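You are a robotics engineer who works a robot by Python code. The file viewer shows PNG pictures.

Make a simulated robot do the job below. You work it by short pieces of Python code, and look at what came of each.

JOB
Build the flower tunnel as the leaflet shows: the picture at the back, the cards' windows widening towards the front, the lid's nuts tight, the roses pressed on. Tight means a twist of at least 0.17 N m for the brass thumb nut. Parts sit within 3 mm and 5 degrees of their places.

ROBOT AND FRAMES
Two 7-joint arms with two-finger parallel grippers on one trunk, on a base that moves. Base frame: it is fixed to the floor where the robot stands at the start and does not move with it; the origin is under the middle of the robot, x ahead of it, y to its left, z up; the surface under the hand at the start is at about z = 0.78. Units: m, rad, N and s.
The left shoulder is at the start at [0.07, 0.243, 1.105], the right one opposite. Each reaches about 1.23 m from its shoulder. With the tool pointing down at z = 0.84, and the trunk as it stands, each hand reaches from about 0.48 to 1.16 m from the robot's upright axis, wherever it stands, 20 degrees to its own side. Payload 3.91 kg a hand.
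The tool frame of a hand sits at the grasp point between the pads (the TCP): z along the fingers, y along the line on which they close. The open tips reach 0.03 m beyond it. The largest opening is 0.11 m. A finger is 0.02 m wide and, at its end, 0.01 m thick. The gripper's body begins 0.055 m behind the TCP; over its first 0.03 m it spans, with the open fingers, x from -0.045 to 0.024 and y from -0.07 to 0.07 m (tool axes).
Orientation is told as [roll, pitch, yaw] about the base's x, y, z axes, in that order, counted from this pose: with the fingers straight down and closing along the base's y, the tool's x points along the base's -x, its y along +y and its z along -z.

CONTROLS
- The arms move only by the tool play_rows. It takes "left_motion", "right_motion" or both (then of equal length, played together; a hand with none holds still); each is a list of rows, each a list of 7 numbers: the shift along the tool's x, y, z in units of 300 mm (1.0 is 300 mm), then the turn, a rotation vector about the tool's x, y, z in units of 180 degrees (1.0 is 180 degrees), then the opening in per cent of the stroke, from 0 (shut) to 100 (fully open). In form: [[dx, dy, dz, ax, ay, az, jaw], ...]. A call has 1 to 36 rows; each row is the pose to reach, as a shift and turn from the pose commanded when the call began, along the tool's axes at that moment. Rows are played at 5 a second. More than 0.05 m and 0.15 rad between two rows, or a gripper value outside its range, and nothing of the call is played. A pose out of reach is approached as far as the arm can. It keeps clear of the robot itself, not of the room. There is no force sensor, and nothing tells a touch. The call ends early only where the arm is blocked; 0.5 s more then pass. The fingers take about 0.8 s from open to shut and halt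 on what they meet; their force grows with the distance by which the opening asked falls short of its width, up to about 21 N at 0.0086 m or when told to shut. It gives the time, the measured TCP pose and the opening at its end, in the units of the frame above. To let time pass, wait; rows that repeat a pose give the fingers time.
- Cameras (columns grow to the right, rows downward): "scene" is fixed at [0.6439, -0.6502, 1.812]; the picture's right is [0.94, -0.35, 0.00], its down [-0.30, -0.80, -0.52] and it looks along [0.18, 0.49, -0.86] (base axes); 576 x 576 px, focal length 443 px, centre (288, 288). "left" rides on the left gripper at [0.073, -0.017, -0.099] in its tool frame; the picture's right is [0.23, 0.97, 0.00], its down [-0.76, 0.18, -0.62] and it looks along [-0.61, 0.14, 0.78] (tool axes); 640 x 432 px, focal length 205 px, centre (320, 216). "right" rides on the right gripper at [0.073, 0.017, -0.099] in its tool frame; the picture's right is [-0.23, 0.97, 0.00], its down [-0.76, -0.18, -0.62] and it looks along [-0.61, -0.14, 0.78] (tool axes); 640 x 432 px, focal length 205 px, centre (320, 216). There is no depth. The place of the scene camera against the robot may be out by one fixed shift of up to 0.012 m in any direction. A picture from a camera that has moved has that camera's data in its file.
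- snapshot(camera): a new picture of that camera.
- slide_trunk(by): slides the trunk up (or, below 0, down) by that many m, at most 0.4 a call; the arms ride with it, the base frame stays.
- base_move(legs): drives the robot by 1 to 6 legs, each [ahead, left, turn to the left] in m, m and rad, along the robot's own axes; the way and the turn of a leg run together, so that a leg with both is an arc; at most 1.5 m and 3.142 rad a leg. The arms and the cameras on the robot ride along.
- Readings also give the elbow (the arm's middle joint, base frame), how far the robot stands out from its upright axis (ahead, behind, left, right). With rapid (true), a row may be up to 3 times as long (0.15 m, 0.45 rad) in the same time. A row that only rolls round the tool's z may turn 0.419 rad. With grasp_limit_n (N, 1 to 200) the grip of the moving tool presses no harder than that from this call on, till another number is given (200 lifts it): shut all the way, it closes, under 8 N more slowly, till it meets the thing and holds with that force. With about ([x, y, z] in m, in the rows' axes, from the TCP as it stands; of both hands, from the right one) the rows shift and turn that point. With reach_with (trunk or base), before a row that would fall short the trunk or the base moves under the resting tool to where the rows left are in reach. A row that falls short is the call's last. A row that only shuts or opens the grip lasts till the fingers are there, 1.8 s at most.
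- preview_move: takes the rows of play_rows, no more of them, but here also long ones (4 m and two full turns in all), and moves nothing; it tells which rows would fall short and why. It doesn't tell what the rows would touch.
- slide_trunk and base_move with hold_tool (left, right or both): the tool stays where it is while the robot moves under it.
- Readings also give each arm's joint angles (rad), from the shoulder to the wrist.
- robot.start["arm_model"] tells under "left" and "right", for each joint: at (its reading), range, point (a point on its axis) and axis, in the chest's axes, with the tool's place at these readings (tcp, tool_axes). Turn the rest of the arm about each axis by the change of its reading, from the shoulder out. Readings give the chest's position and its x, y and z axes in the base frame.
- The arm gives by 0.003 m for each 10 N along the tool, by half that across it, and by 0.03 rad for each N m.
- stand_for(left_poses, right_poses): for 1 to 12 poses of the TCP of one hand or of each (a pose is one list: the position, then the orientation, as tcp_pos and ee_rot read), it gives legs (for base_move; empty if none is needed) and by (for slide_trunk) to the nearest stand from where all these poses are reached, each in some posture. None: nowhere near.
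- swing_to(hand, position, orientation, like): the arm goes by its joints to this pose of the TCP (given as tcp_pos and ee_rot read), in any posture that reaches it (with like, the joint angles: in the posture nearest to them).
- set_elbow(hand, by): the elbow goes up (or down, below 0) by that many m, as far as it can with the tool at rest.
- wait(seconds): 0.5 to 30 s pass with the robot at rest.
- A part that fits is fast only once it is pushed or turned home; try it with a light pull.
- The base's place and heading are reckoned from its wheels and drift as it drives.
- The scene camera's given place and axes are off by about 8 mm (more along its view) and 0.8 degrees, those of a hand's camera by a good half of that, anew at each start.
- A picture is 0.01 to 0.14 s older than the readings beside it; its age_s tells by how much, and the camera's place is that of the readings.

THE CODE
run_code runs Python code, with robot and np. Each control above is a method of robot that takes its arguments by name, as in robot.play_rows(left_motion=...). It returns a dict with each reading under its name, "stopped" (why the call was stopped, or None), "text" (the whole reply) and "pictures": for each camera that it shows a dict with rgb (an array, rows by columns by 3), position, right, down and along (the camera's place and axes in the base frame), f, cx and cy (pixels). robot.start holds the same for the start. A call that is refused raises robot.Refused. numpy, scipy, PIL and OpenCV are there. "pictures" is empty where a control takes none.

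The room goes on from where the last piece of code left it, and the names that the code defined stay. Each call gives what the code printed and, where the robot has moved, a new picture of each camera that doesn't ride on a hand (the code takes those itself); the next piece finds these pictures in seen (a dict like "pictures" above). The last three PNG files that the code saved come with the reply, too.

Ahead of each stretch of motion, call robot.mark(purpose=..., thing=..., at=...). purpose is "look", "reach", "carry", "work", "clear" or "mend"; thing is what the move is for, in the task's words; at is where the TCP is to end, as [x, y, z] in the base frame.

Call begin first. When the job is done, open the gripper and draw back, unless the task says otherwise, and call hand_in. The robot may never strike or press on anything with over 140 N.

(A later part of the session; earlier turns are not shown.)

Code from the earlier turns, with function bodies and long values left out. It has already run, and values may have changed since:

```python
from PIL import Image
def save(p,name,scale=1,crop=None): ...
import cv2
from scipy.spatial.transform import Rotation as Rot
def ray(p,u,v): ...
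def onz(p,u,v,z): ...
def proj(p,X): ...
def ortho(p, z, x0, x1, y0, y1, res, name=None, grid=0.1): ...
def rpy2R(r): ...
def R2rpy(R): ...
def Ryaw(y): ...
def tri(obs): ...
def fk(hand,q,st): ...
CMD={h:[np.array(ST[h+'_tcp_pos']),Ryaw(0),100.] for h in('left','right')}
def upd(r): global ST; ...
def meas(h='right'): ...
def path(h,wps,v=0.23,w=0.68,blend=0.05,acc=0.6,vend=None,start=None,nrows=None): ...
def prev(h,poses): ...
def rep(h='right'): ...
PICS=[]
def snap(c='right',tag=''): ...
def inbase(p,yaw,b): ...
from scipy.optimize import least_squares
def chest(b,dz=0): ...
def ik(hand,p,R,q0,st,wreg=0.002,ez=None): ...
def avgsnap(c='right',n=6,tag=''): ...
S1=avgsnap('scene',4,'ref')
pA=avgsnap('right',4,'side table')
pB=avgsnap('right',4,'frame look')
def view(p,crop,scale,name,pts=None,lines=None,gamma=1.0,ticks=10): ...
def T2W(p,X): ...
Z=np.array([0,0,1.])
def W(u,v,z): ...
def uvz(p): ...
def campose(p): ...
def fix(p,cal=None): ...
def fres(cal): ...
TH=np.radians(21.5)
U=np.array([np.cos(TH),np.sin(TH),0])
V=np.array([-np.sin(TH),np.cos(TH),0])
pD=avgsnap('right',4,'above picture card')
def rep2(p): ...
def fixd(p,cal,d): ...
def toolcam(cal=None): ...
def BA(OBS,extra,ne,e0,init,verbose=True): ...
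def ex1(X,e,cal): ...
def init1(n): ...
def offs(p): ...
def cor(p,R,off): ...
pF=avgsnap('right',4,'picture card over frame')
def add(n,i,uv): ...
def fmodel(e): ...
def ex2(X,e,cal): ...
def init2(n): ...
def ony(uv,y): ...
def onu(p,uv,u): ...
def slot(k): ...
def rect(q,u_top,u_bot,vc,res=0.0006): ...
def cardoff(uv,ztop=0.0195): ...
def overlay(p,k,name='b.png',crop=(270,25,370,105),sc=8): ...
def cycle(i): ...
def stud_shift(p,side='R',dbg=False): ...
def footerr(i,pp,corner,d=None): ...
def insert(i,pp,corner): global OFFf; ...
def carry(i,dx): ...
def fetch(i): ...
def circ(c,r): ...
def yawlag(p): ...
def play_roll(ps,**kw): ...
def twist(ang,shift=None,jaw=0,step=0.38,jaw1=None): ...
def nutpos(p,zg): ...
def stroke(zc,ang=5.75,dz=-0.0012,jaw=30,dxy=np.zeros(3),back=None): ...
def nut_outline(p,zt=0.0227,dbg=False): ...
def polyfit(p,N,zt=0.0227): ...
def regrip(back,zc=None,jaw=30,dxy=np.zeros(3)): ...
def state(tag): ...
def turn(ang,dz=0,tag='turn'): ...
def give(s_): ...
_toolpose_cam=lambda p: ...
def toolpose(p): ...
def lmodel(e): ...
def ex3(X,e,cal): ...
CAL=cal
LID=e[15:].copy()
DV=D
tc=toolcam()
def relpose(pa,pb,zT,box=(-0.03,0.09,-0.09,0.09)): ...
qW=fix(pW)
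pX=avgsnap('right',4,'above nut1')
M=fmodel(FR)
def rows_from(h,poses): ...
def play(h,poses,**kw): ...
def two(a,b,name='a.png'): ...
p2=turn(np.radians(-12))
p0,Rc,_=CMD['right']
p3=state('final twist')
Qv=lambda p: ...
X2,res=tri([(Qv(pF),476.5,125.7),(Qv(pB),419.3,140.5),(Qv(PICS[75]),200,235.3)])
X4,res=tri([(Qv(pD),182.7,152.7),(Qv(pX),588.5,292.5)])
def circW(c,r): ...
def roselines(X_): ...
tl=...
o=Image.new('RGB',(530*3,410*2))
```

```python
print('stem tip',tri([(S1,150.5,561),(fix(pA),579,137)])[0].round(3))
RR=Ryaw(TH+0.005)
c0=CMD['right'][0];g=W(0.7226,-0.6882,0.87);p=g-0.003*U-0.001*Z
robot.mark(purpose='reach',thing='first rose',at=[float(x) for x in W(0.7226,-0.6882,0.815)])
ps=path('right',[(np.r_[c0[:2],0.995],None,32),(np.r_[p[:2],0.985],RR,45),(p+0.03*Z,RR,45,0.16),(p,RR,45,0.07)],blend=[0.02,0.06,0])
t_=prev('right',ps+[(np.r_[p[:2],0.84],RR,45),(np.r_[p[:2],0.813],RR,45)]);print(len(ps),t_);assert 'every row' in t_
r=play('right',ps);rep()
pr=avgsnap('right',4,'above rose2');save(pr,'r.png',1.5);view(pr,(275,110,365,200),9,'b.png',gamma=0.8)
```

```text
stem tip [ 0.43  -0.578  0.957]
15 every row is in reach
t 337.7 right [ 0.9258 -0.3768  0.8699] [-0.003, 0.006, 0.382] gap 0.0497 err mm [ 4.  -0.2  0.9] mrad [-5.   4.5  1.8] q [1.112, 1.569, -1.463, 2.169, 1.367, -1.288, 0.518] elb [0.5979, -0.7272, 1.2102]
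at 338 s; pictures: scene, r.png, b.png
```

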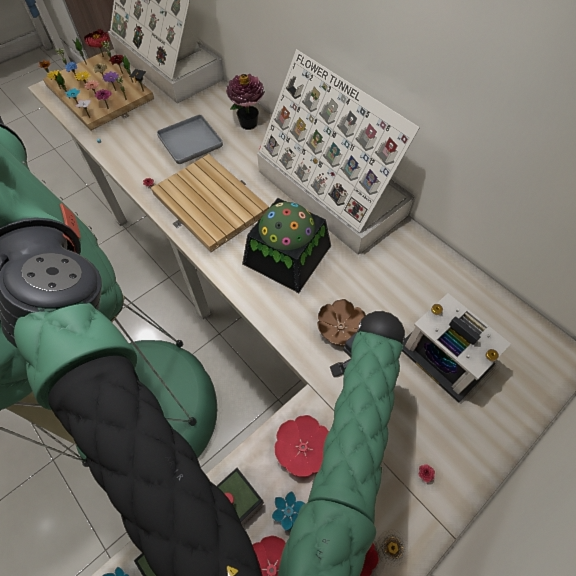

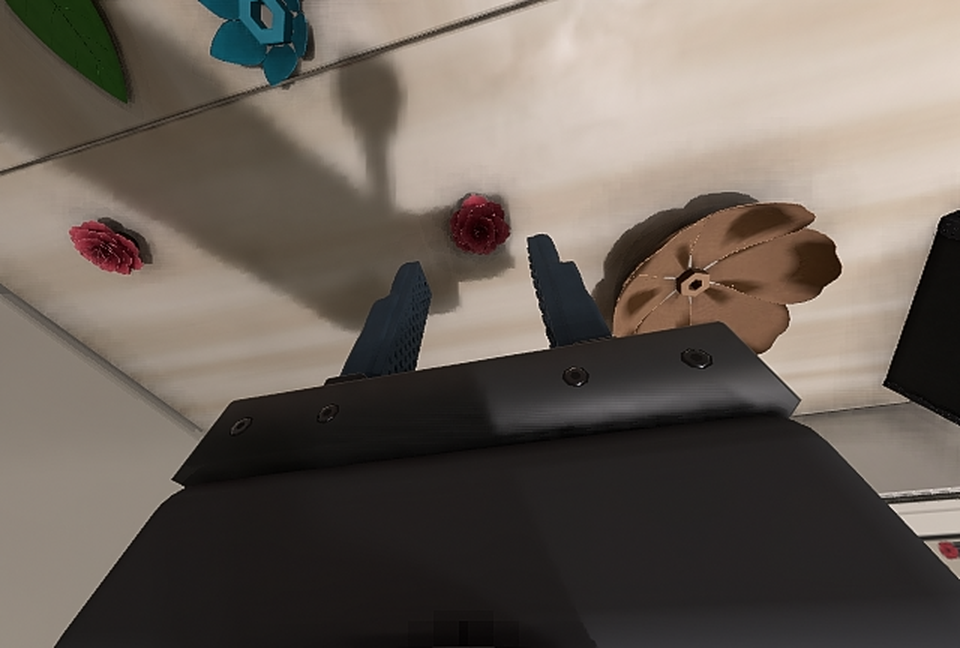

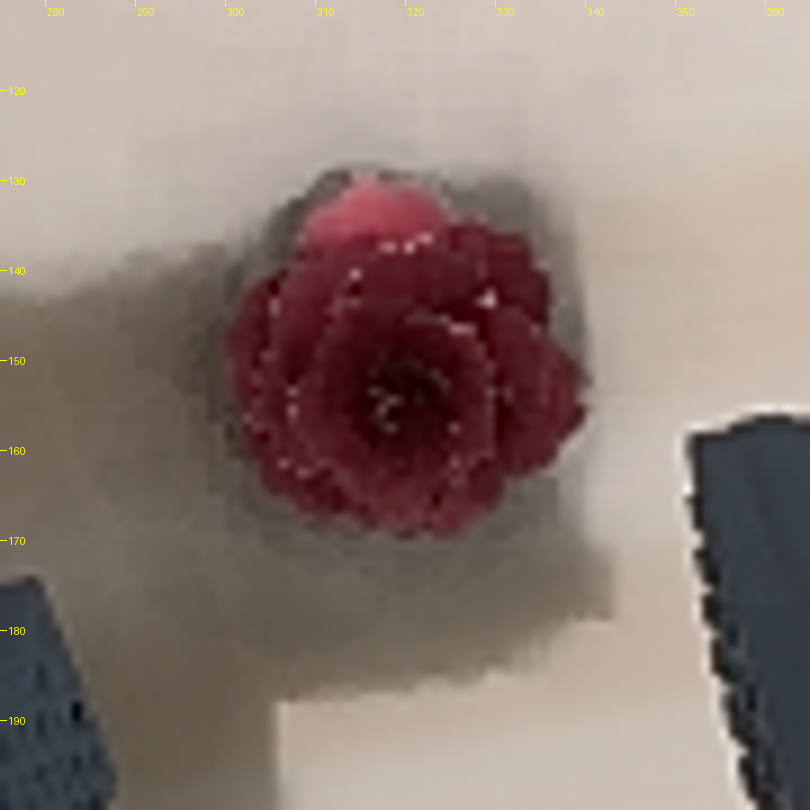

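```python
q=fix(pr);X2b,res=tri([(Qv(pF),476.5,125.7),(Qv(pB),419.3,140.5),(q,319.5,154.5)]);print(uvz(X2b).round(4),res)
h=onz(q,319.5,154.5,0.799);print(uvz(h).round(4),uvz(onz(q,319.6,150.5,0.792)).round(4),'rose3',uvz(onz(q,68.5,164.5,0.799)).round(4))
d=h-q['tcp'];d[2]=0;print((uvz(d)*1e3).round(1))
c0=CMD['right'][0];R=Rot.from_rotvec([0.003,-0.003,0]).as_matrix()@CMD['right'][1]
p=c0+d;p[2]=0.8145
ps=path('right',[(p+0.025*Z,R,43,0.12),(p,R,41,0.05)],blend=0)+[(p,R,0)]
r=play('right',ps);rep()
pr2=avgsnap('right',4,'rose2 gripped');rep2(pr2);view(pr2,(270,140,370,230),9,'b.png',gamma=0.7)
```

```text
[ 0.7224 -0.688   0.7982] [array([0.3, 0. ]), array([-0. , -0.6]), array([1.1, 0.3])]
[ 0.7217 -0.6888  0.799 ] [ 0.7208 -0.6885  0.792 ] rose3 [ 0.6807 -0.9131  0.799 ]
[-1.2  1.5  0. ]
t 339.8 right [ 0.9228 -0.3741  0.8181] [-0.006, -0.001, 0.382] gap 0.0326 err mm [2.7 1.6 3.6] mrad [-8.2 -0.2  1.7] q [1.045, 1.534, -1.497, 2.136, 1.293, -1.206, 0.543] elb [0.6132, -0.7219, 1.1994]
cam-derived tcp uvz [ 0.7213 -0.687   0.8178] cmd [ 0.7184 -0.6867  0.8145] read [ 0.7215 -0.6863  0.8181] rot vs RC (u,v,z) mrad [   -4.     -5.5 -1563.9] read [   -3.9    -5.5 -1564. ]
at 340 s; pictures: scene, b.png
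```

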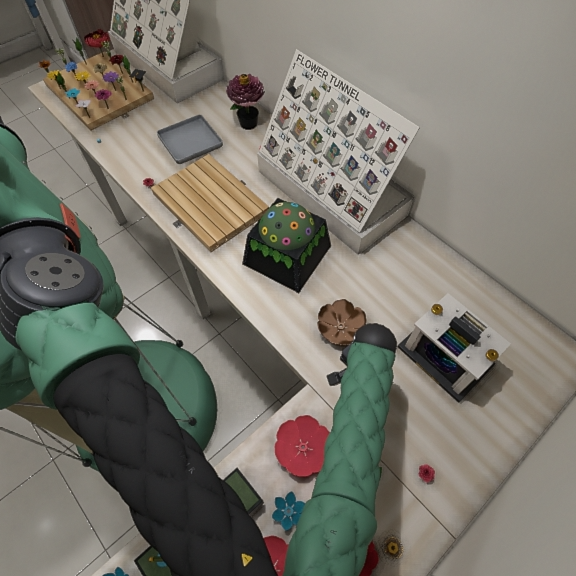

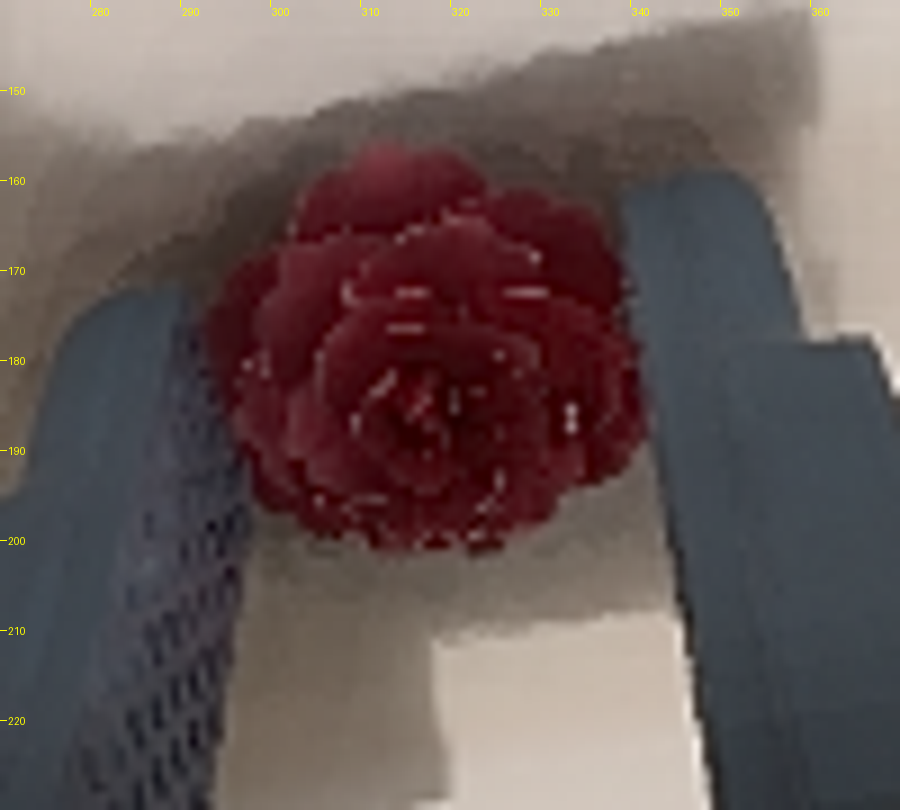

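```python
zg=toolpose(pr2)[0][2];q2=fix(pr2)
Xh,res=tri([(q,319.5,154.5),(q2,318,185.8)]);print(uvz(Xh).round(4),res)
rT=onz(tc,318,185.8,zg-0.7985);print('heart in tool',rT)
tq=dict(tc,rgb=pr2['rgb']);view(tq,(280,145,355,215),12,'a.png',gamma=0.55,ticks=5,lines=[circ(np.r_[rT[:2],zg-0.792],0.017),circ(np.r_[rT[:2],zg-0.799],0.009),circ(rT,0.0005)])
LM=lmodel(LID);print({k:uvz(v).round(4) for k,v in LM.items() if k[0]=='p'})
OFFl=0.003*U-0.0003*V+0.0015*Z
def lidview(p,name='b.png',crop=(150,10,470,230),sc=4):
    q=fix(p);ls=[[LM['cBL'],LM['cBR'],LM['cFR'],LM['cFL'],LM['cBL']],[LM['sBL'],LM['sFL']],[LM['sBR'],LM['sFR']]]
    return view(q,crop,sc,name,gamma=0.85,pts=[LM[k] for k in LM if k[0]=='p'],lines=None)
peg=LM['pBL'];hb=zg-0.781
g=peg+(hb+0.005)*Z-RR@np.r_[rT[:2],0];p=g-OFFl;c0=CMD['right'][0];R=CMD['right'][1]
robot.mark(purpose='carry',thing='first rose, onto the back left peg',at=[float(x) for x in np.r_[g[:2],0.9123+hb]])
ps=path('right',[(c0+0.015*Z,None,0,0.08),(np.r_[c0[:2],1.01],None,0),(np.r_[p[:2],1.01],R,0,0.2),(p+0.015*Z,R,0,0.08),(p,R,0,0.04)],blend=[0,0.06,0.025,0])
t_=prev('right',ps);print(len(ps),t_);assert 'every row' in t_
r=play('right',ps);rep()
pr3=avgsnap('right',4,'rose above peg');rep2(pr3);print('target',uvz(g).round(4));lidview(pr3)
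```

```text
[ 0.7248 -0.6885  0.7916] [array([1. , 0.1]), array([-1.3, -0.1])]
heart in tool [0.00021695 0.00046281 0.0192906 ]
{'pBR': array([ 0.9663, -0.8182,  0.9197]), 'pFR': array([ 0.8928, -0.8186,  0.9197]), 'pBL': array([ 0.9659, -0.7345,  0.9197]), 'pFL': array([ 0.8923, -0.7349,  0.9197])}
17 every row is in reach
t 343.6 right [ 1.1703 -0.3298  0.962 ] [-0.004, 0.002, 0.384] gap 0.0326 err mm [5.  0.7 2. ] mrad [-7.5  3.4  3.8] q [1.346, 1.208, -1.405, 1.658, 1.485, -1.532, 0.335] elb [0.7631, -0.6301, 1.1793]
cam-derived tcp uvz [ 0.9673 -0.7359  0.9622] cmd [ 0.9631 -0.7346  0.96  ] read [ 0.968  -0.7358  0.962 ] rot vs RC (u,v,z) mrad [   -3.4    -0.3 -1563.3] read [   -4.7    -1.6 -1562. ]
target [ 0.9661 -0.7349  0.9615]
at 344 s; pictures: scene, a.png, b.png
```

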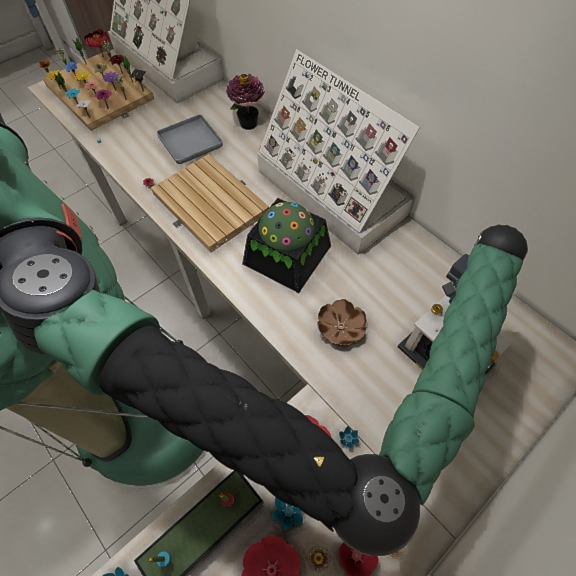

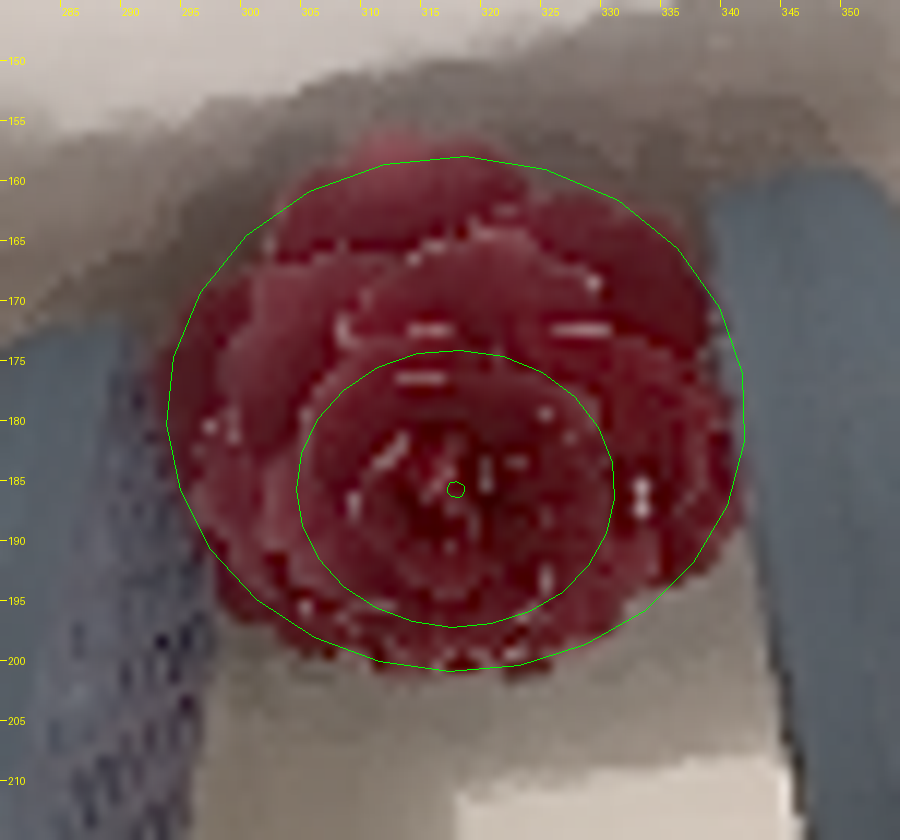

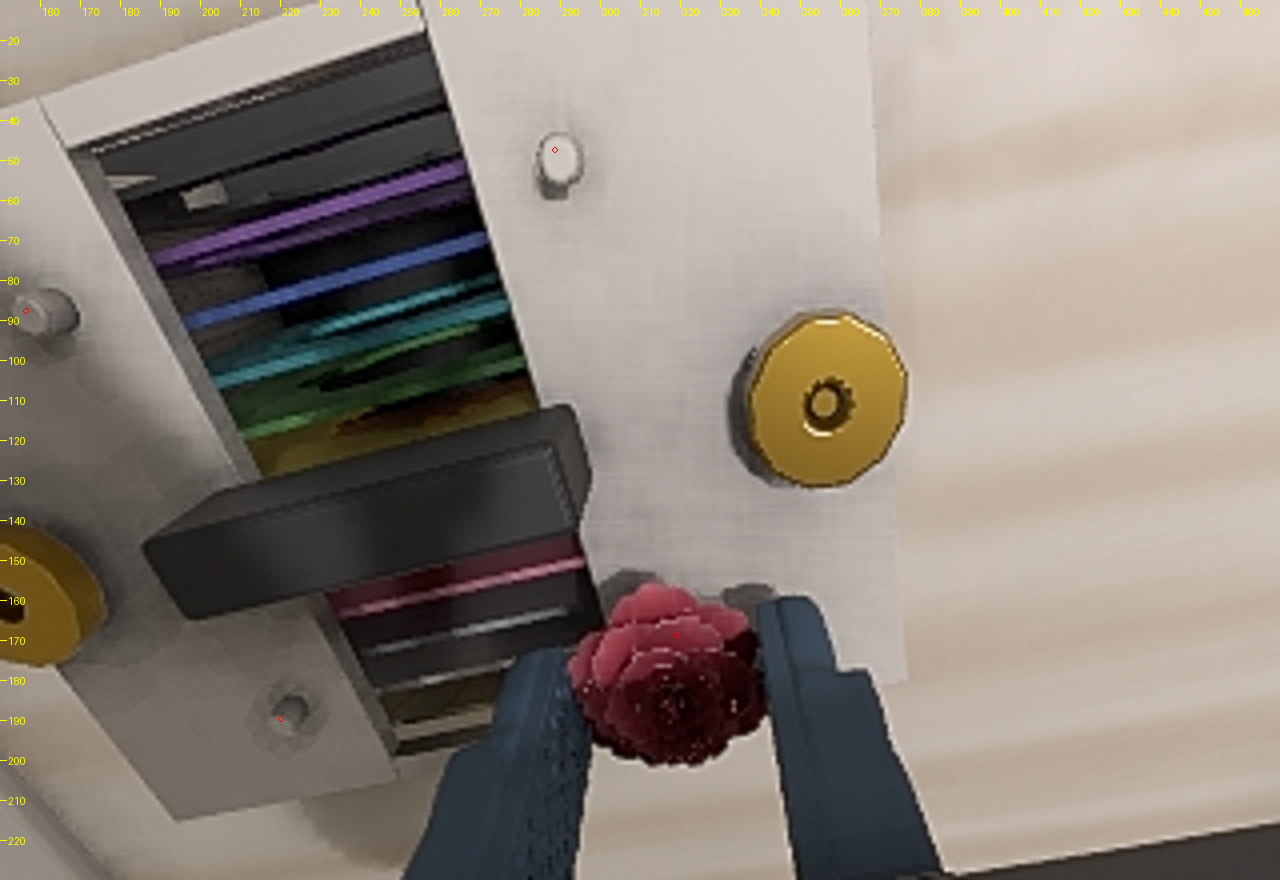

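```python
def lidfit(p,obs):
    def f(x):
        q=fixd(p,CAL,x);return np.concatenate([(proj(q,LM[k])-uv)/0.4 for k,uv in obs.items()]+[x[:2]/0.003,x[2:3]/0.0008,x[3:5]/0.0015,x[5:]/0.004])
    s=least_squares(f,np.zeros(6),x_scale=1e-3);print('fit res px',(s.fun[:-6]*0.4).round(1),'shift',(uvz(s.x[:3])*1e3).round(1),(s.x[3:]*1e3).round(1))
    return fixd(p,CAL,s.x)
def roseerr(qq,key,rT,hb):
    e_=LM[key]-T2W(qq,np.r_[rT[:2],hb]);print('peg minus rose foot mm',(uvz(e_)*1e3).round(1));return e_
qq=lidfit(pr3,dict(pFL=(289.6,49.2),pFR=(157.7,88.8),pBR=(221,190.3),cBR=(194.3,215),cBL=(376.7,180),sFR=(159.5,34),sBR=(249.7,204.5)))
rT=np.array([0.0003,0.0003,0.0193]);e_=roseerr(qq,'pBL',rT,hb)
o,d_=ray(qq,357,111.2);A=np.stack([d_,-Z],1);print('left nut top z',np.linalg.lstsq(A,np.r_[M['Lst'][:2],0]-o,rcond=None)[0][1], 'dia at .9255',np.linalg.norm(onz(qq,337,111,0.9255)-onz(qq,376.8,106,0.9255)))
```

```text
fit res px [ 0.1  0.3  0.2  0.  -0.4  0.1 -0.2 -0.   0.2 -0.3 -0.4 -0.   0.8 -0.4] shift [-0.9  0.   0. ] [-0.6  0.5  3.8]
peg minus rose foot mm [-0.1  1.2 -5.7]
left nut top z 0.9243361612272288 dia at .9255 0.024228200720936142
at 344 s; pictures: none, as the robot has not moved
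```

```python
c0=CMD['right'][0];R=CMD['right'][1];e_[2]=0
p=c0+0.9*e_;p[2]=0.9505
r=play('right',path('right',[(np.r_[p[:2],c0[2]-0.003],R,0,0.02),(p,R,0,0.015)],blend=0.001));rep()
pr4=avgsnap('right',2,'rose half on');rep2(pr4);lidview(pr4,crop=(200,30,420,230),sc=5)
```

```text
t 344.4 right [ 1.169  -0.3283  0.9537] [-0.004, 0.002, 0.384] gap 0.0326 err mm [4.1 1.3 3.2] mrad [-7.5  3.4  3.8] q [1.333, 1.204, -1.407, 1.658, 1.48, -1.52, 0.337] elb [0.7649, -0.6304, 1.1738]
cam-derived tcp uvz [ 0.9665 -0.7343  0.953 ] cmd [ 0.963  -0.7335  0.9505] read [ 0.9673 -0.7339  0.9537] rot vs RC (u,v,z) mrad [   -4.7    -1.1 -1563.4] read [   -4.7    -1.6 -1562. ]
at 344 s; pictures: scene, b.png
```

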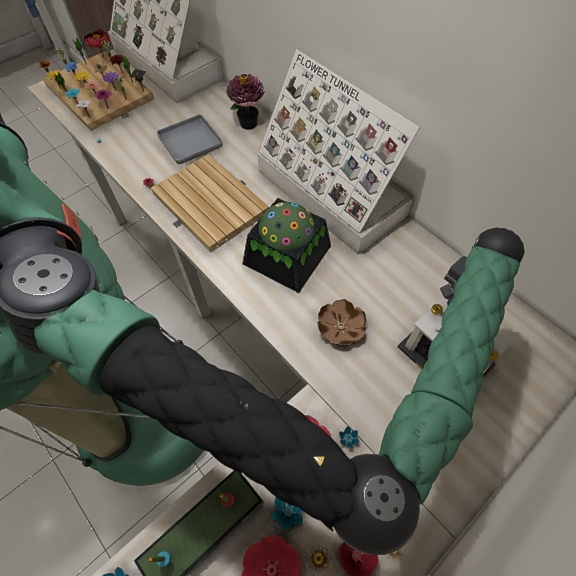

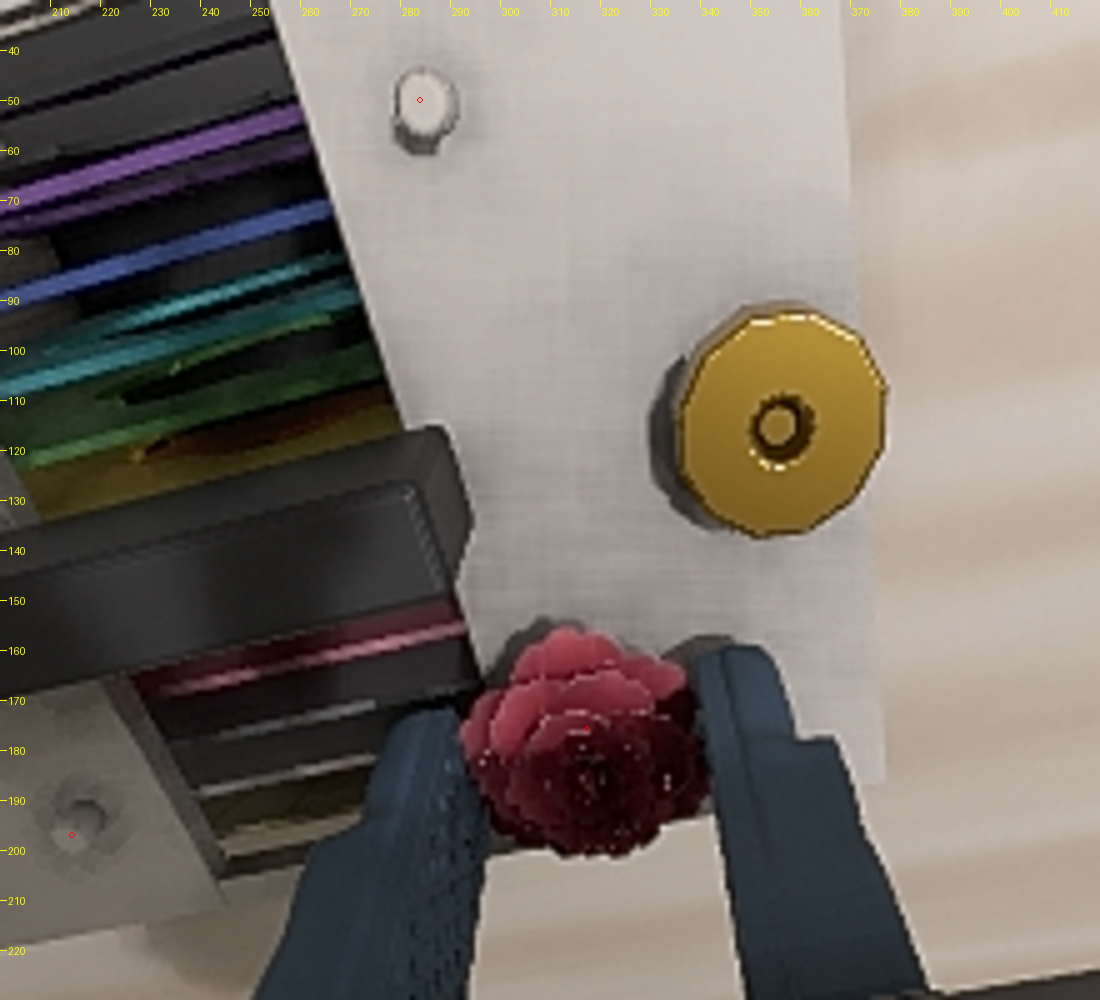

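```python
robot.mark(purpose='work',thing='press the first rose home',at=[float(x) for x in np.r_[meas()[0][:2],0.949]])
p=CMD['right'][0].copy();p[2]=0.9425
r=play('right',path('right',[(p,R,0)],v=0.012));rep()
pr5=avgsnap('right',2,'rose pressed');rep2(pr5);two(pr4,pr5)
```

```text
t 345.4 right [ 1.1691 -0.3283  0.9494] [-0.003, -0.001, 0.381] gap 0.0326 err mm [4.2 1.3 6.9] mrad [-5.4  1.   0.7] q [1.328, 1.203, -1.405, 1.655, 1.475, -1.511, 0.337] elb [0.7657, -0.633, 1.1739]
cam-derived tcp uvz [ 0.9672 -0.7344  0.9498] cmd [ 0.963  -0.7335  0.9425] read [ 0.9674 -0.7339  0.9494] rot vs RC (u,v,z) mrad [   -1.     -3.8 -1564.7] read [   -1.6    -3.1 -1565. ]
at 345 s; pictures: scene, a.png
```

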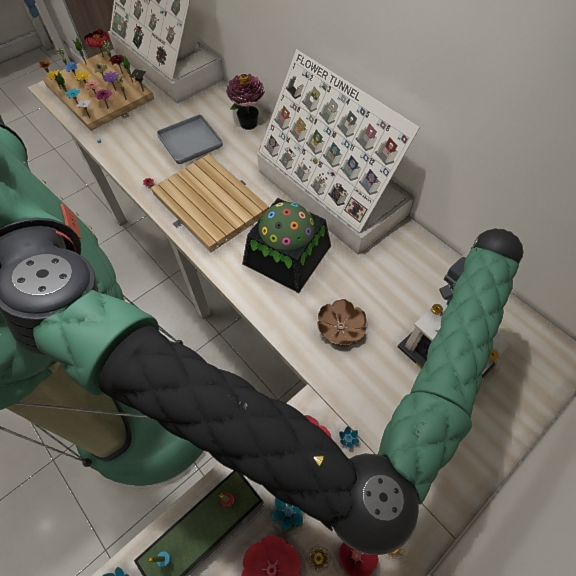

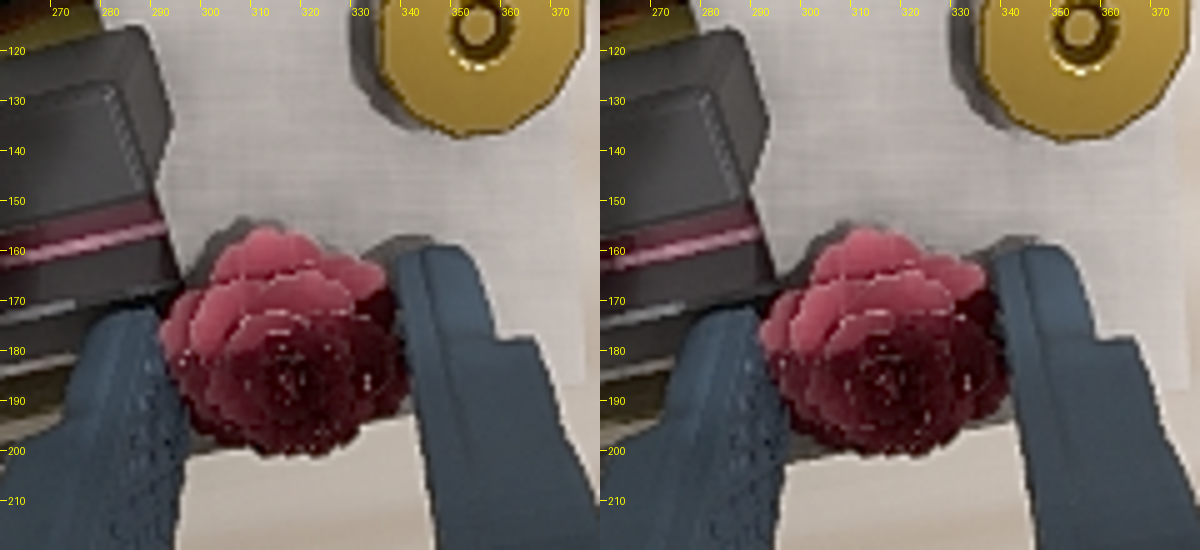

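```python
def heart(p):
    a=np.asarray(p['rgb'],np.float32)[140:215,292:342];red=np.clip(((a[...,0]-a[...,1])/(a[...,0]+10)-0.25)/0.15,0,1)
    yy,xx=np.mgrid[140:215,292:342];return np.round([(red*xx).sum()/red.sum(),(red*yy).sum()/red.sum()],2)
def pull(zseat):
    p=CMD['right'][0].copy();R=CMD['right'][1]
    ps=[(np.r_[p[:2],z],R,0) for z in(zseat-0.004,zseat-0.002,zseat-0.0015,zseat,zseat+0.002,zseat+0.004)]
    play('right',ps,grasp_limit_n=1.5);rep();return avgsnap('right',2,'pull')
robot.mark(purpose='work',thing='light pull on the first rose',at=[float(x) for x in np.r_[meas()[0][:2],0.955]])
pr6=pull(0.9495);print(heart(pr5),heart(pr6),toolpose(pr6)[0][2]-toolpose(pr5)[0][2]);two(pr5,pr6)
```

```text
t 347.3 right [ 1.1687 -0.3274  0.9543] [-0.002, -0.005, 0.383] gap 0.0339 err mm [3.8 2.2 0.8] mrad [-3.  -2.4  2.7] q [1.33, 1.21, -1.398, 1.663, 1.478, -1.518, 0.339] elb [0.7653, -0.6345, 1.1736]
[316.39 178.7 ] [316.54 177.75] 0.004808970870668228
at 347 s; pictures: scene, a.png
```

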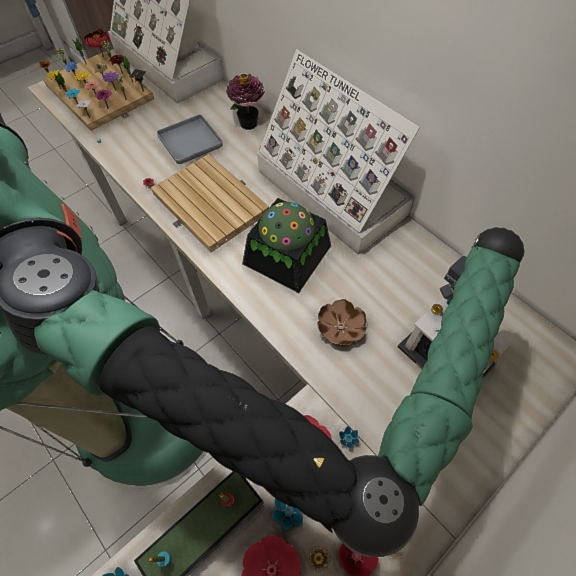

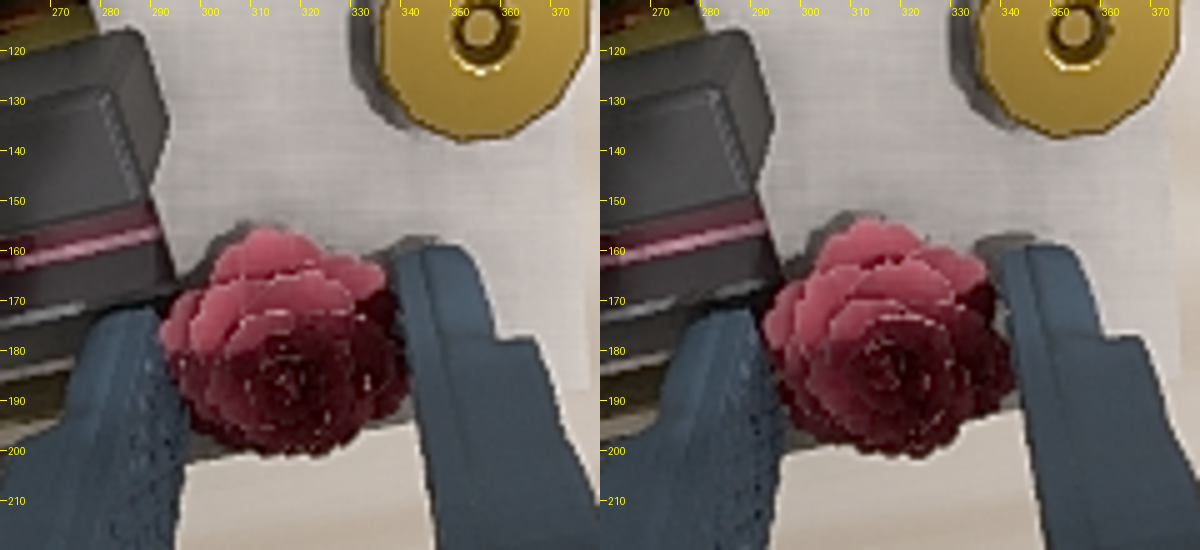

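```python
ims=[view(p_,(283,145,353,215),7,None,gamma=0.55,ticks=5) for p_ in(pr4,pr5,pr6)]
o=Image.new('RGB',(490*3,490))
for i,im in enumerate(ims): o.paste(im,(490*i,0))
o.save('a.png')
ims=[view(p_,(150,20,400,230),3,None,gamma=0.8,ticks=10) for p_ in(pr5,pr6)]
o=Image.new('RGB',(750*2,630))
for i,im in enumerate(ims): o.paste(im,(750*i,0))
o.save('b.png')
for p_ in(pr3,pr4,pr5,pr6): print(uvz(toolpose(p_)[0]).round(4),(uvz(Rot.from_matrix(toolpose(p_)[1]@RR.T).as_rotvec())*1e3).round(1))
```

```text
[ 0.9673 -0.7359  0.9622] [-2.3  2.   2.5]
[ 0.9665 -0.7343  0.953 ] [-3.7  2.3  2.4]
[ 0.9672 -0.7344  0.9498] [-3.  -1.8  1. ]
[ 0.9672 -0.7337  0.9546] [-1.1 -4.1  2.2]
at 347 s; pictures: a.png, b.png
```

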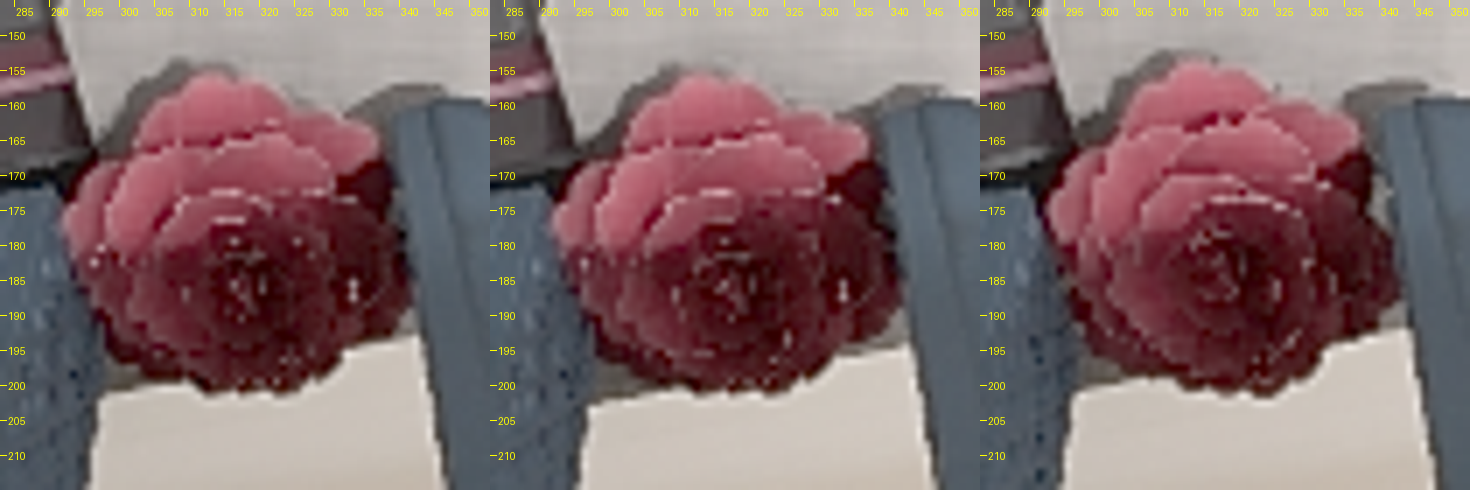

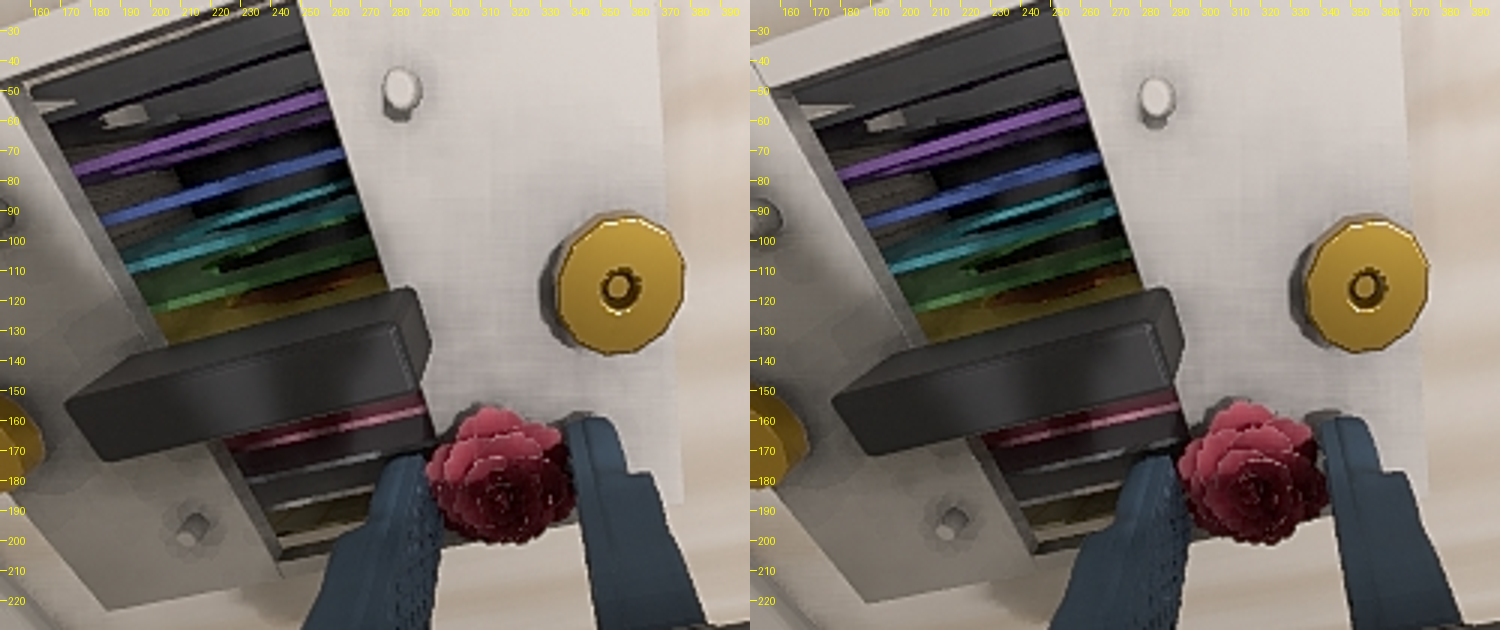

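```python
def lidpose(p,ref=None):
    """pose of this picture's camera from the lid's top plane, by aligning with a reference picture"""
    return None
robot.mark(purpose='mend',thing='first rose, seat it again',at=[float(x) for x in np.r_[meas()[0][:2],0.949]])
p=CMD['right'][0]+0.0007*U-0.0004*V;p[2]=0.9468
r=play('right',path('right',[(p,R,0)],v=0.01));rep()
pr7=avgsnap('right',2,'rose lowered, light grip');print(uvz(toolpose(pr7)[0]).round(4),heart(pr7))
ims=[view(p_,(283,145,353,215),7,None,gamma=0.55,ticks=5) for p_ in(pr5,pr6,pr7)]
o=Image.new('RGB',(490*3,490))
for i,im in enumerate(ims): o.paste(im,(490*i,0))
o.save('a.png')
```

```text
t 348.5 right [ 1.1699 -0.3288  0.9495] [-0.001, -0.002, 0.384] gap 0.0344 err mm [4.2 0.9 2.7] mrad [-3.2  0.8  3.7] q [1.323, 1.204, -1.4, 1.656, 1.477, -1.51, 0.333] elb [0.7638, -0.6299, 1.1713]
[ 0.968  -0.7349  0.9486] [316.58 178.55]
at 348 s; pictures: scene, a.png
```

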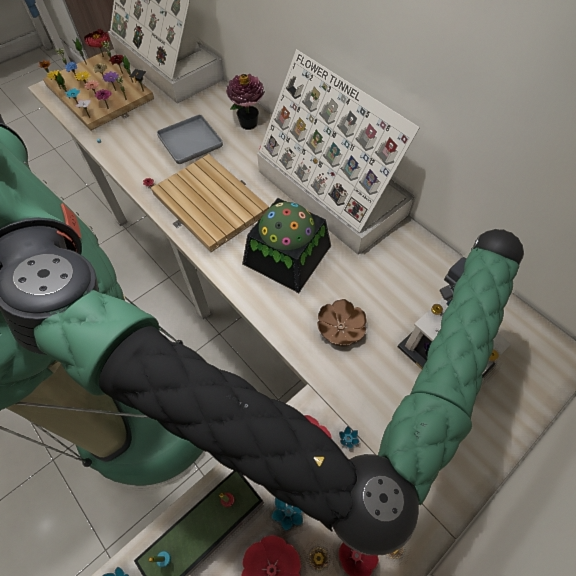

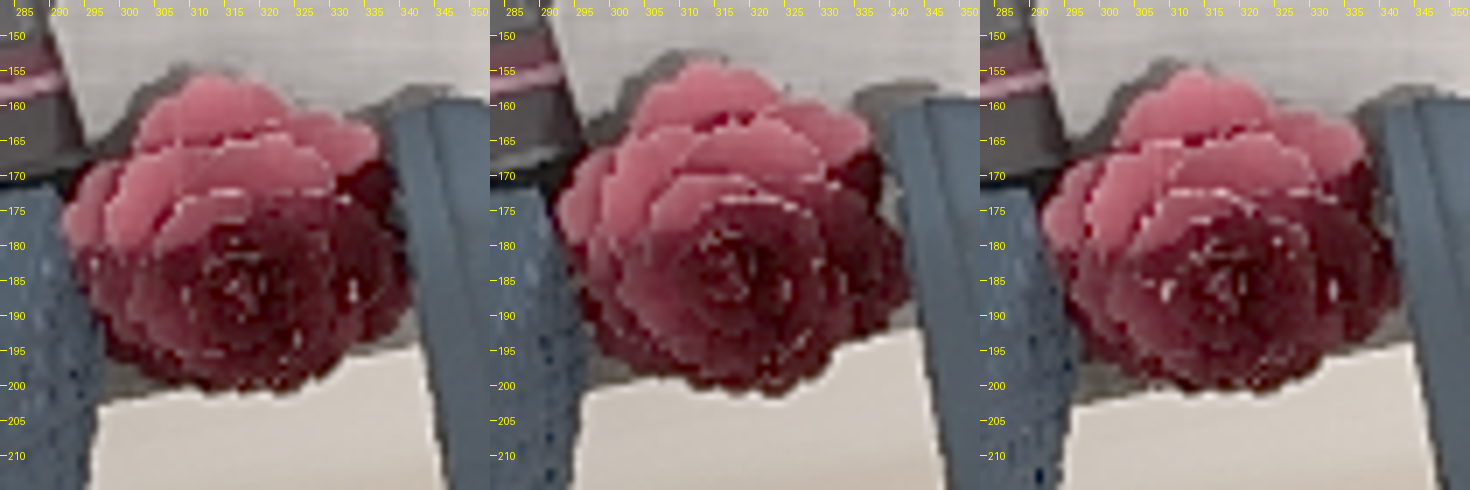

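```python
robot.mark(purpose='work',thing='press the first rose home',at=[float(x) for x in np.r_[meas()[0][:2],0.948]])
p0=CMD['right'][0].copy();p=p0.copy();p[2]=0.939
r=play('right',[(p0,R,0)]*2+path('right',[(p,R,0)],v=0.01),grasp_limit_n=200);rep()
pr8=avgsnap('right',2,'rose pressed harder');print(uvz(toolpose(pr8)[0]).round(4),heart(pr8))
def lidalign(pa,pb,mask=None):
    """similarity motion of the lid plane between two pictures: returns the hand's rise in mm"""
    zT=toolpose(pa)[0][2]-0.9123;res=0.0004;xs=np.arange(-0.03,0.10,res);ys=np.arange(-0.13,0.05,res);Xg,Yg=np.meshgrid(xs,ys,indexing='ij')
    uv=proj(tc,np.stack([Xg,Yg,np.full_like(Xg,zT)],-1)).astype(np.float32)-0.5
    ims=[cv2.remap(np.asarray(p['rgb'],np.float32).mean(2),uv[...,0],uv[...,1],cv2.INTER_CUBIC) for p in(pa,pb)]
    m=((uv[...,1]>3)&(uv[...,1]<222)&(uv[...,0]>3)&~((uv[...,0]>250)&(uv[...,0]<395)&(uv[...,1]>148))).astype(np.uint8)
    ims=[cv2.GaussianBlur(i,(0,0),1.5)-cv2.GaussianBlur(i,(0,0),6) for i in ims]
    cc,Wm=cv2.findTransformECC(ims[0],ims[1],np.eye(2,3,dtype=np.float32),cv2.MOTION_AFFINE,(3,300,1e-7),m,1)
    s=np.sqrt(np.linalg.det(Wm[:,:2]));return round(float(cc),3),round(float((zT+0.1023)*(1/s-1)*1e3),2)
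for p_ in(pr4,pr6,pr7,pr8): print(p_['tag'],lidalign(pr5,p_))
ims=[view(p_,(283,145,353,215),7,None,gamma=0.55,ticks=5) for p_ in(pr5,pr7,pr8)]
o=Image.new('RGB',(490*3,490))
for i,im in enumerate(ims): o.paste(im,(490*i,0))
o.save('a.png')
```

```text
t 349.8 right [ 1.1691 -0.3275  0.9495] [-0.001, -0.008, 0.384] gap 0.0325 err mm [ 3.4  2.2 10.5] mrad [-1.  -4.8  3.7] q [1.318, 1.203, -1.398, 1.653, 1.473, -1.506, 0.332] elb [0.7628, -0.6305, 1.1721]
[ 0.9676 -0.734   0.9489] [316.24 178.7 ]
rose half on (0.972, 2.79)
pull (0.874, 4.7)
rose lowered, light grip (0.98, -0.97)
rose pressed harder (0.968, -1.63)
at 350 s; pictures: scene, a.png
```

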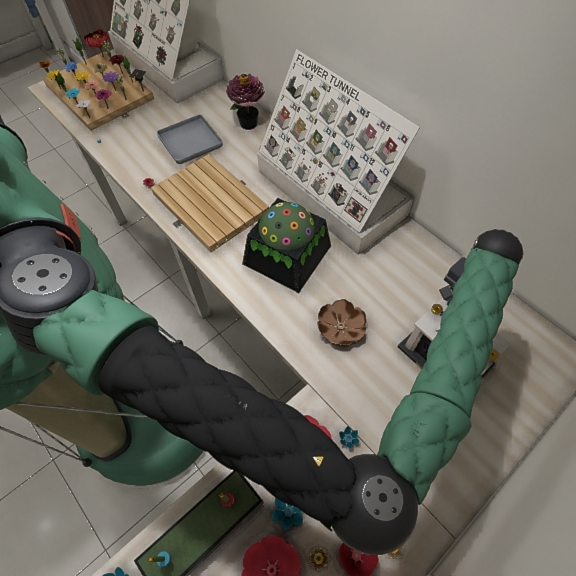

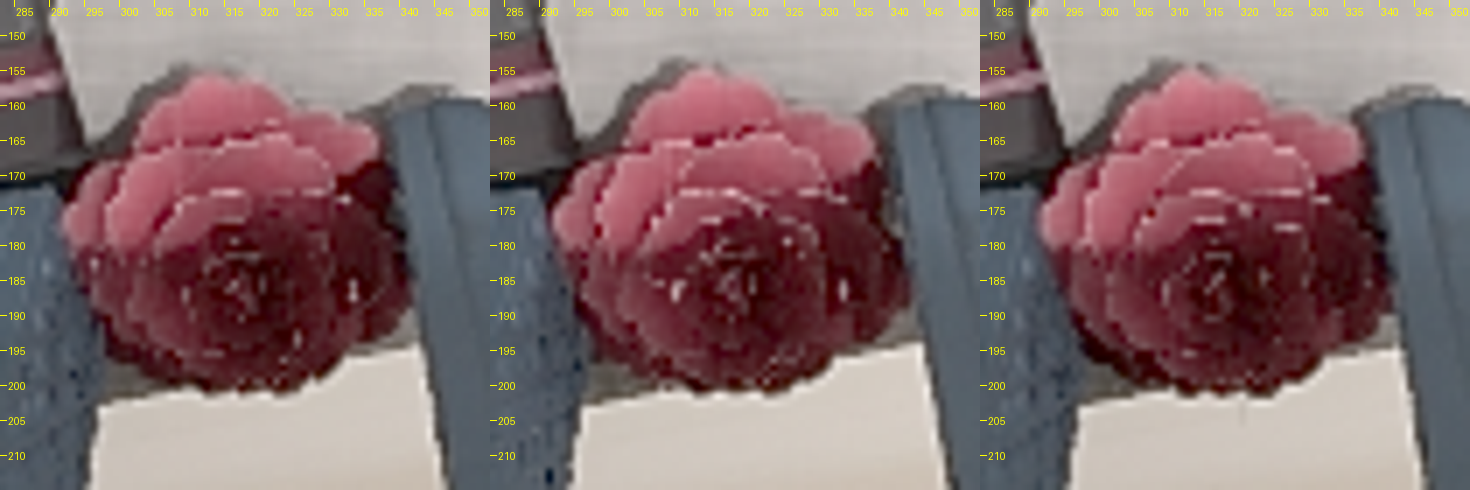

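```python
robot.mark(purpose='work',thing='light pull on the first rose',at=[float(x) for x in np.r_[meas()[0][:2],0.953]])
p=CMD['right'][0].copy()
r=play('right',[(np.r_[p[:2],z],R,0) for z in(0.942,0.945,0.9465)],grasp_limit_n=1);rep()
r=upd(robot.wait(seconds=1.5));rep()
pr9=avgsnap('right',2,'eased');print(heart(pr9),lidalign(pr5,pr9))
```

```text
t 350.8 right [ 1.1702 -0.3285  0.9473] [-0.006, -0.001, 0.385] gap 0.0342 err mm [4.5 1.2 0.8] mrad [-8.2 -0.2  4.7] q [1.319, 1.203, -1.396, 1.658, 1.47, -1.517, 0.337] elb [0.767, -0.6297, 1.1701]
t 352.3 right [ 1.1701 -0.3286  0.9474] [-0.006, -0.002, 0.385] gap 0.0342 err mm [4.4 1.1 0.9] mrad [-7.8 -1.1  4.7] q [1.319, 1.203, -1.396, 1.658, 1.468, -1.515, 0.337] elb [0.7639, -0.6295, 1.1702]
[316.56 180.03] (0.965, -2.31)
at 352 s; pictures: scene
```

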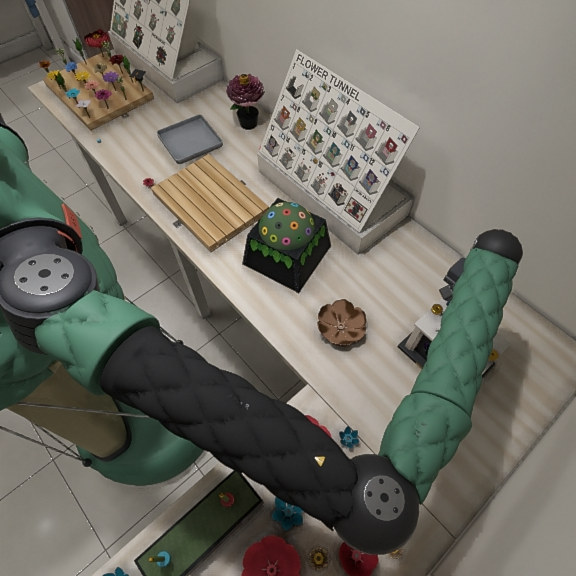

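```python
p=CMD['right'][0].copy()
r=play('right',[(p+z*Z,R,0) for z in(0.001,0.002,0.003,0.004)]);rep()
pr10=avgsnap('right',2,'light pull');print(heart(pr10),lidalign(pr9,pr10))
def rosealign(pa,pb):
    a,b=[np.asarray(p['rgb'],np.float32)[140:215,280:355] for p in(pa,pb)]
    m=(((a[...,0]-a[...,1])/(a[...,0]+10))>0.3).astype(np.uint8);m=cv2.erode(cv2.morphologyEx(m,cv2.MORPH_CLOSE,np.ones((5,5))),np.ones((3,3)))
    cc,Wm=cv2.findTransformECC(np.log(a[...,0]+10),np.log(b[...,0]+10),np.eye(2,3,dtype=np.float32),cv2.MOTION_AFFINE,(3,300,1e-7),m,3)
    c=np.array([37,39,1.]);return round(float(cc),3),'scale',np.diag(Wm).round(3),'shift',(Wm@c-c[:2]).round(2)
print(rosealign(pr9,pr10),rosealign(pr5,pr9),rosealign(pr5,pr6),rosealign(pr5,pr7),rosealign(pr5,pr8))
ims=[view(p_,(283,145,353,215),7,None,gamma=0.55,ticks=5) for p_ in(pr8,pr9,pr10)]
o=Image.new('RGB',(490*3,490))
for i,im in enumerate(ims): o.paste(im,(490*i,0))
o.save('a.png')
```

```text
t 353.5 right [ 1.1706 -0.3262  0.9503] [-0.001, -0.004, 0.384] gap 0.0341 err mm [ 4.9  3.5 -0.2] mrad [-2.4 -1.1  3.7] q [1.321, 1.204, -1.393, 1.66, 1.473, -1.517, 0.337] elb [0.7672, -0.6313, 1.1699]
[316.3  176.93] (0.97, 3.4)
Traceback (most recent call last):
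  File "code97", line 10, in <module>
    print(rosealign(pr9,pr10),rosealign(pr5,pr9),rosealign(pr5,pr6),rosealign(pr5,pr7),rosealign(pr5,pr8))
                              ~~~~~~~~~^^^^^^^^^
  File "code97", line 8, in rosealign
    cc,Wm=cv2.findTransformECC(np.log(a[...,0]+10),np.log(b[...,0]+10),np.eye(2,3,dtype=np.float32),cv2.MOTION_AFFINE,(3,300,1e-7),m,3)
          ~~~~~~~~~~~~~~~~~~~~^^^^^^^^^^^^^^^^^^^^^^^^^^^^^^^^^^^^^^^^^^^^^^^^^^^^^^^^^^^^^^^^^^^^^^^^^^^^^^^^^^^^^^^^^^^^^^^^^^^^^^^^^
cv2.error: OpenCV(4.12.0) /io/opencv/modules/video/src/ecc.cpp:589: error: (-7:Iterations do not converge) The algorithm stopped before its convergence. The correlation is going to be minimized. Images may be uncorrelated or non-overlapped in function 'findTransformECC'
at 354 s; pictures: scene
```

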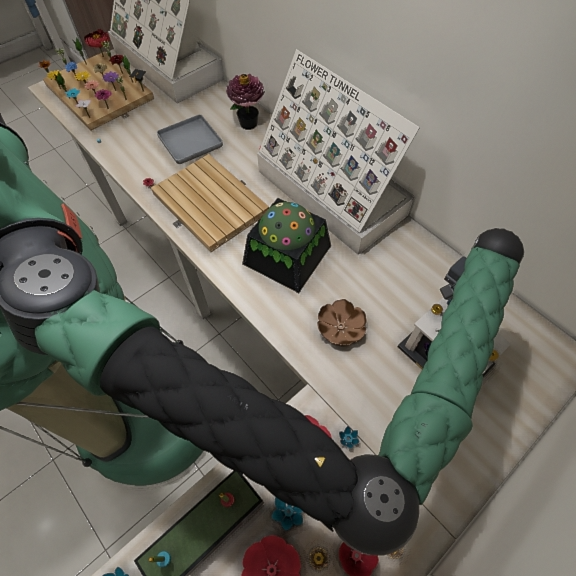

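```python
ims=[view(p_,(283,145,353,215),7,None,gamma=0.55,ticks=5) for p_ in(pr8,pr9,pr10)]
o=Image.new('RGB',(490*3,490))
for i,im in enumerate(ims): o.paste(im,(490*i,0))
o.save('a.png')
def rosebox(p):
    a=np.asarray(p['rgb'],np.float32)[140:215,283:353];red=np.clip(((a[...,0]-a[...,1])/(a[...,0]+10)-0.15)/0.2,0,1)
    yy,xx=np.mgrid[140:215,283:353];s=red.sum();cx,cy=(red*xx).sum()/s,(red*yy).sum()/s
    return np.round([cx,cy,np.sqrt((red*(xx-cx)**2).sum()/s),np.sqrt((red*(yy-cy)**2).sum()/s),s],2)
for p_ in(pr4,pr5,pr6,pr7,pr8,pr9,pr10): print(p_['tag'].ljust(26),rosebox(p_))
```

```text
rose half on               [ 315.02  177.41   13.5    12.15 1817.29]
rose pressed               [ 315.2   177.67   13.4    12.01 1814.75]
pull                       [ 315.36  176.71   13.53   12.37 1887.47]
rose lowered, light grip   [ 315.46  177.56   13.69   12.07 1870.54]
rose pressed harder        [ 315.07  177.68   13.49   12.12 1855.71]
eased                      [ 315.47  179.02   13.8    12.17 1905.57]
light pull                 [ 315.08  175.88   13.67   12.05 1861.7 ]
at 354 s; pictures: a.png
```

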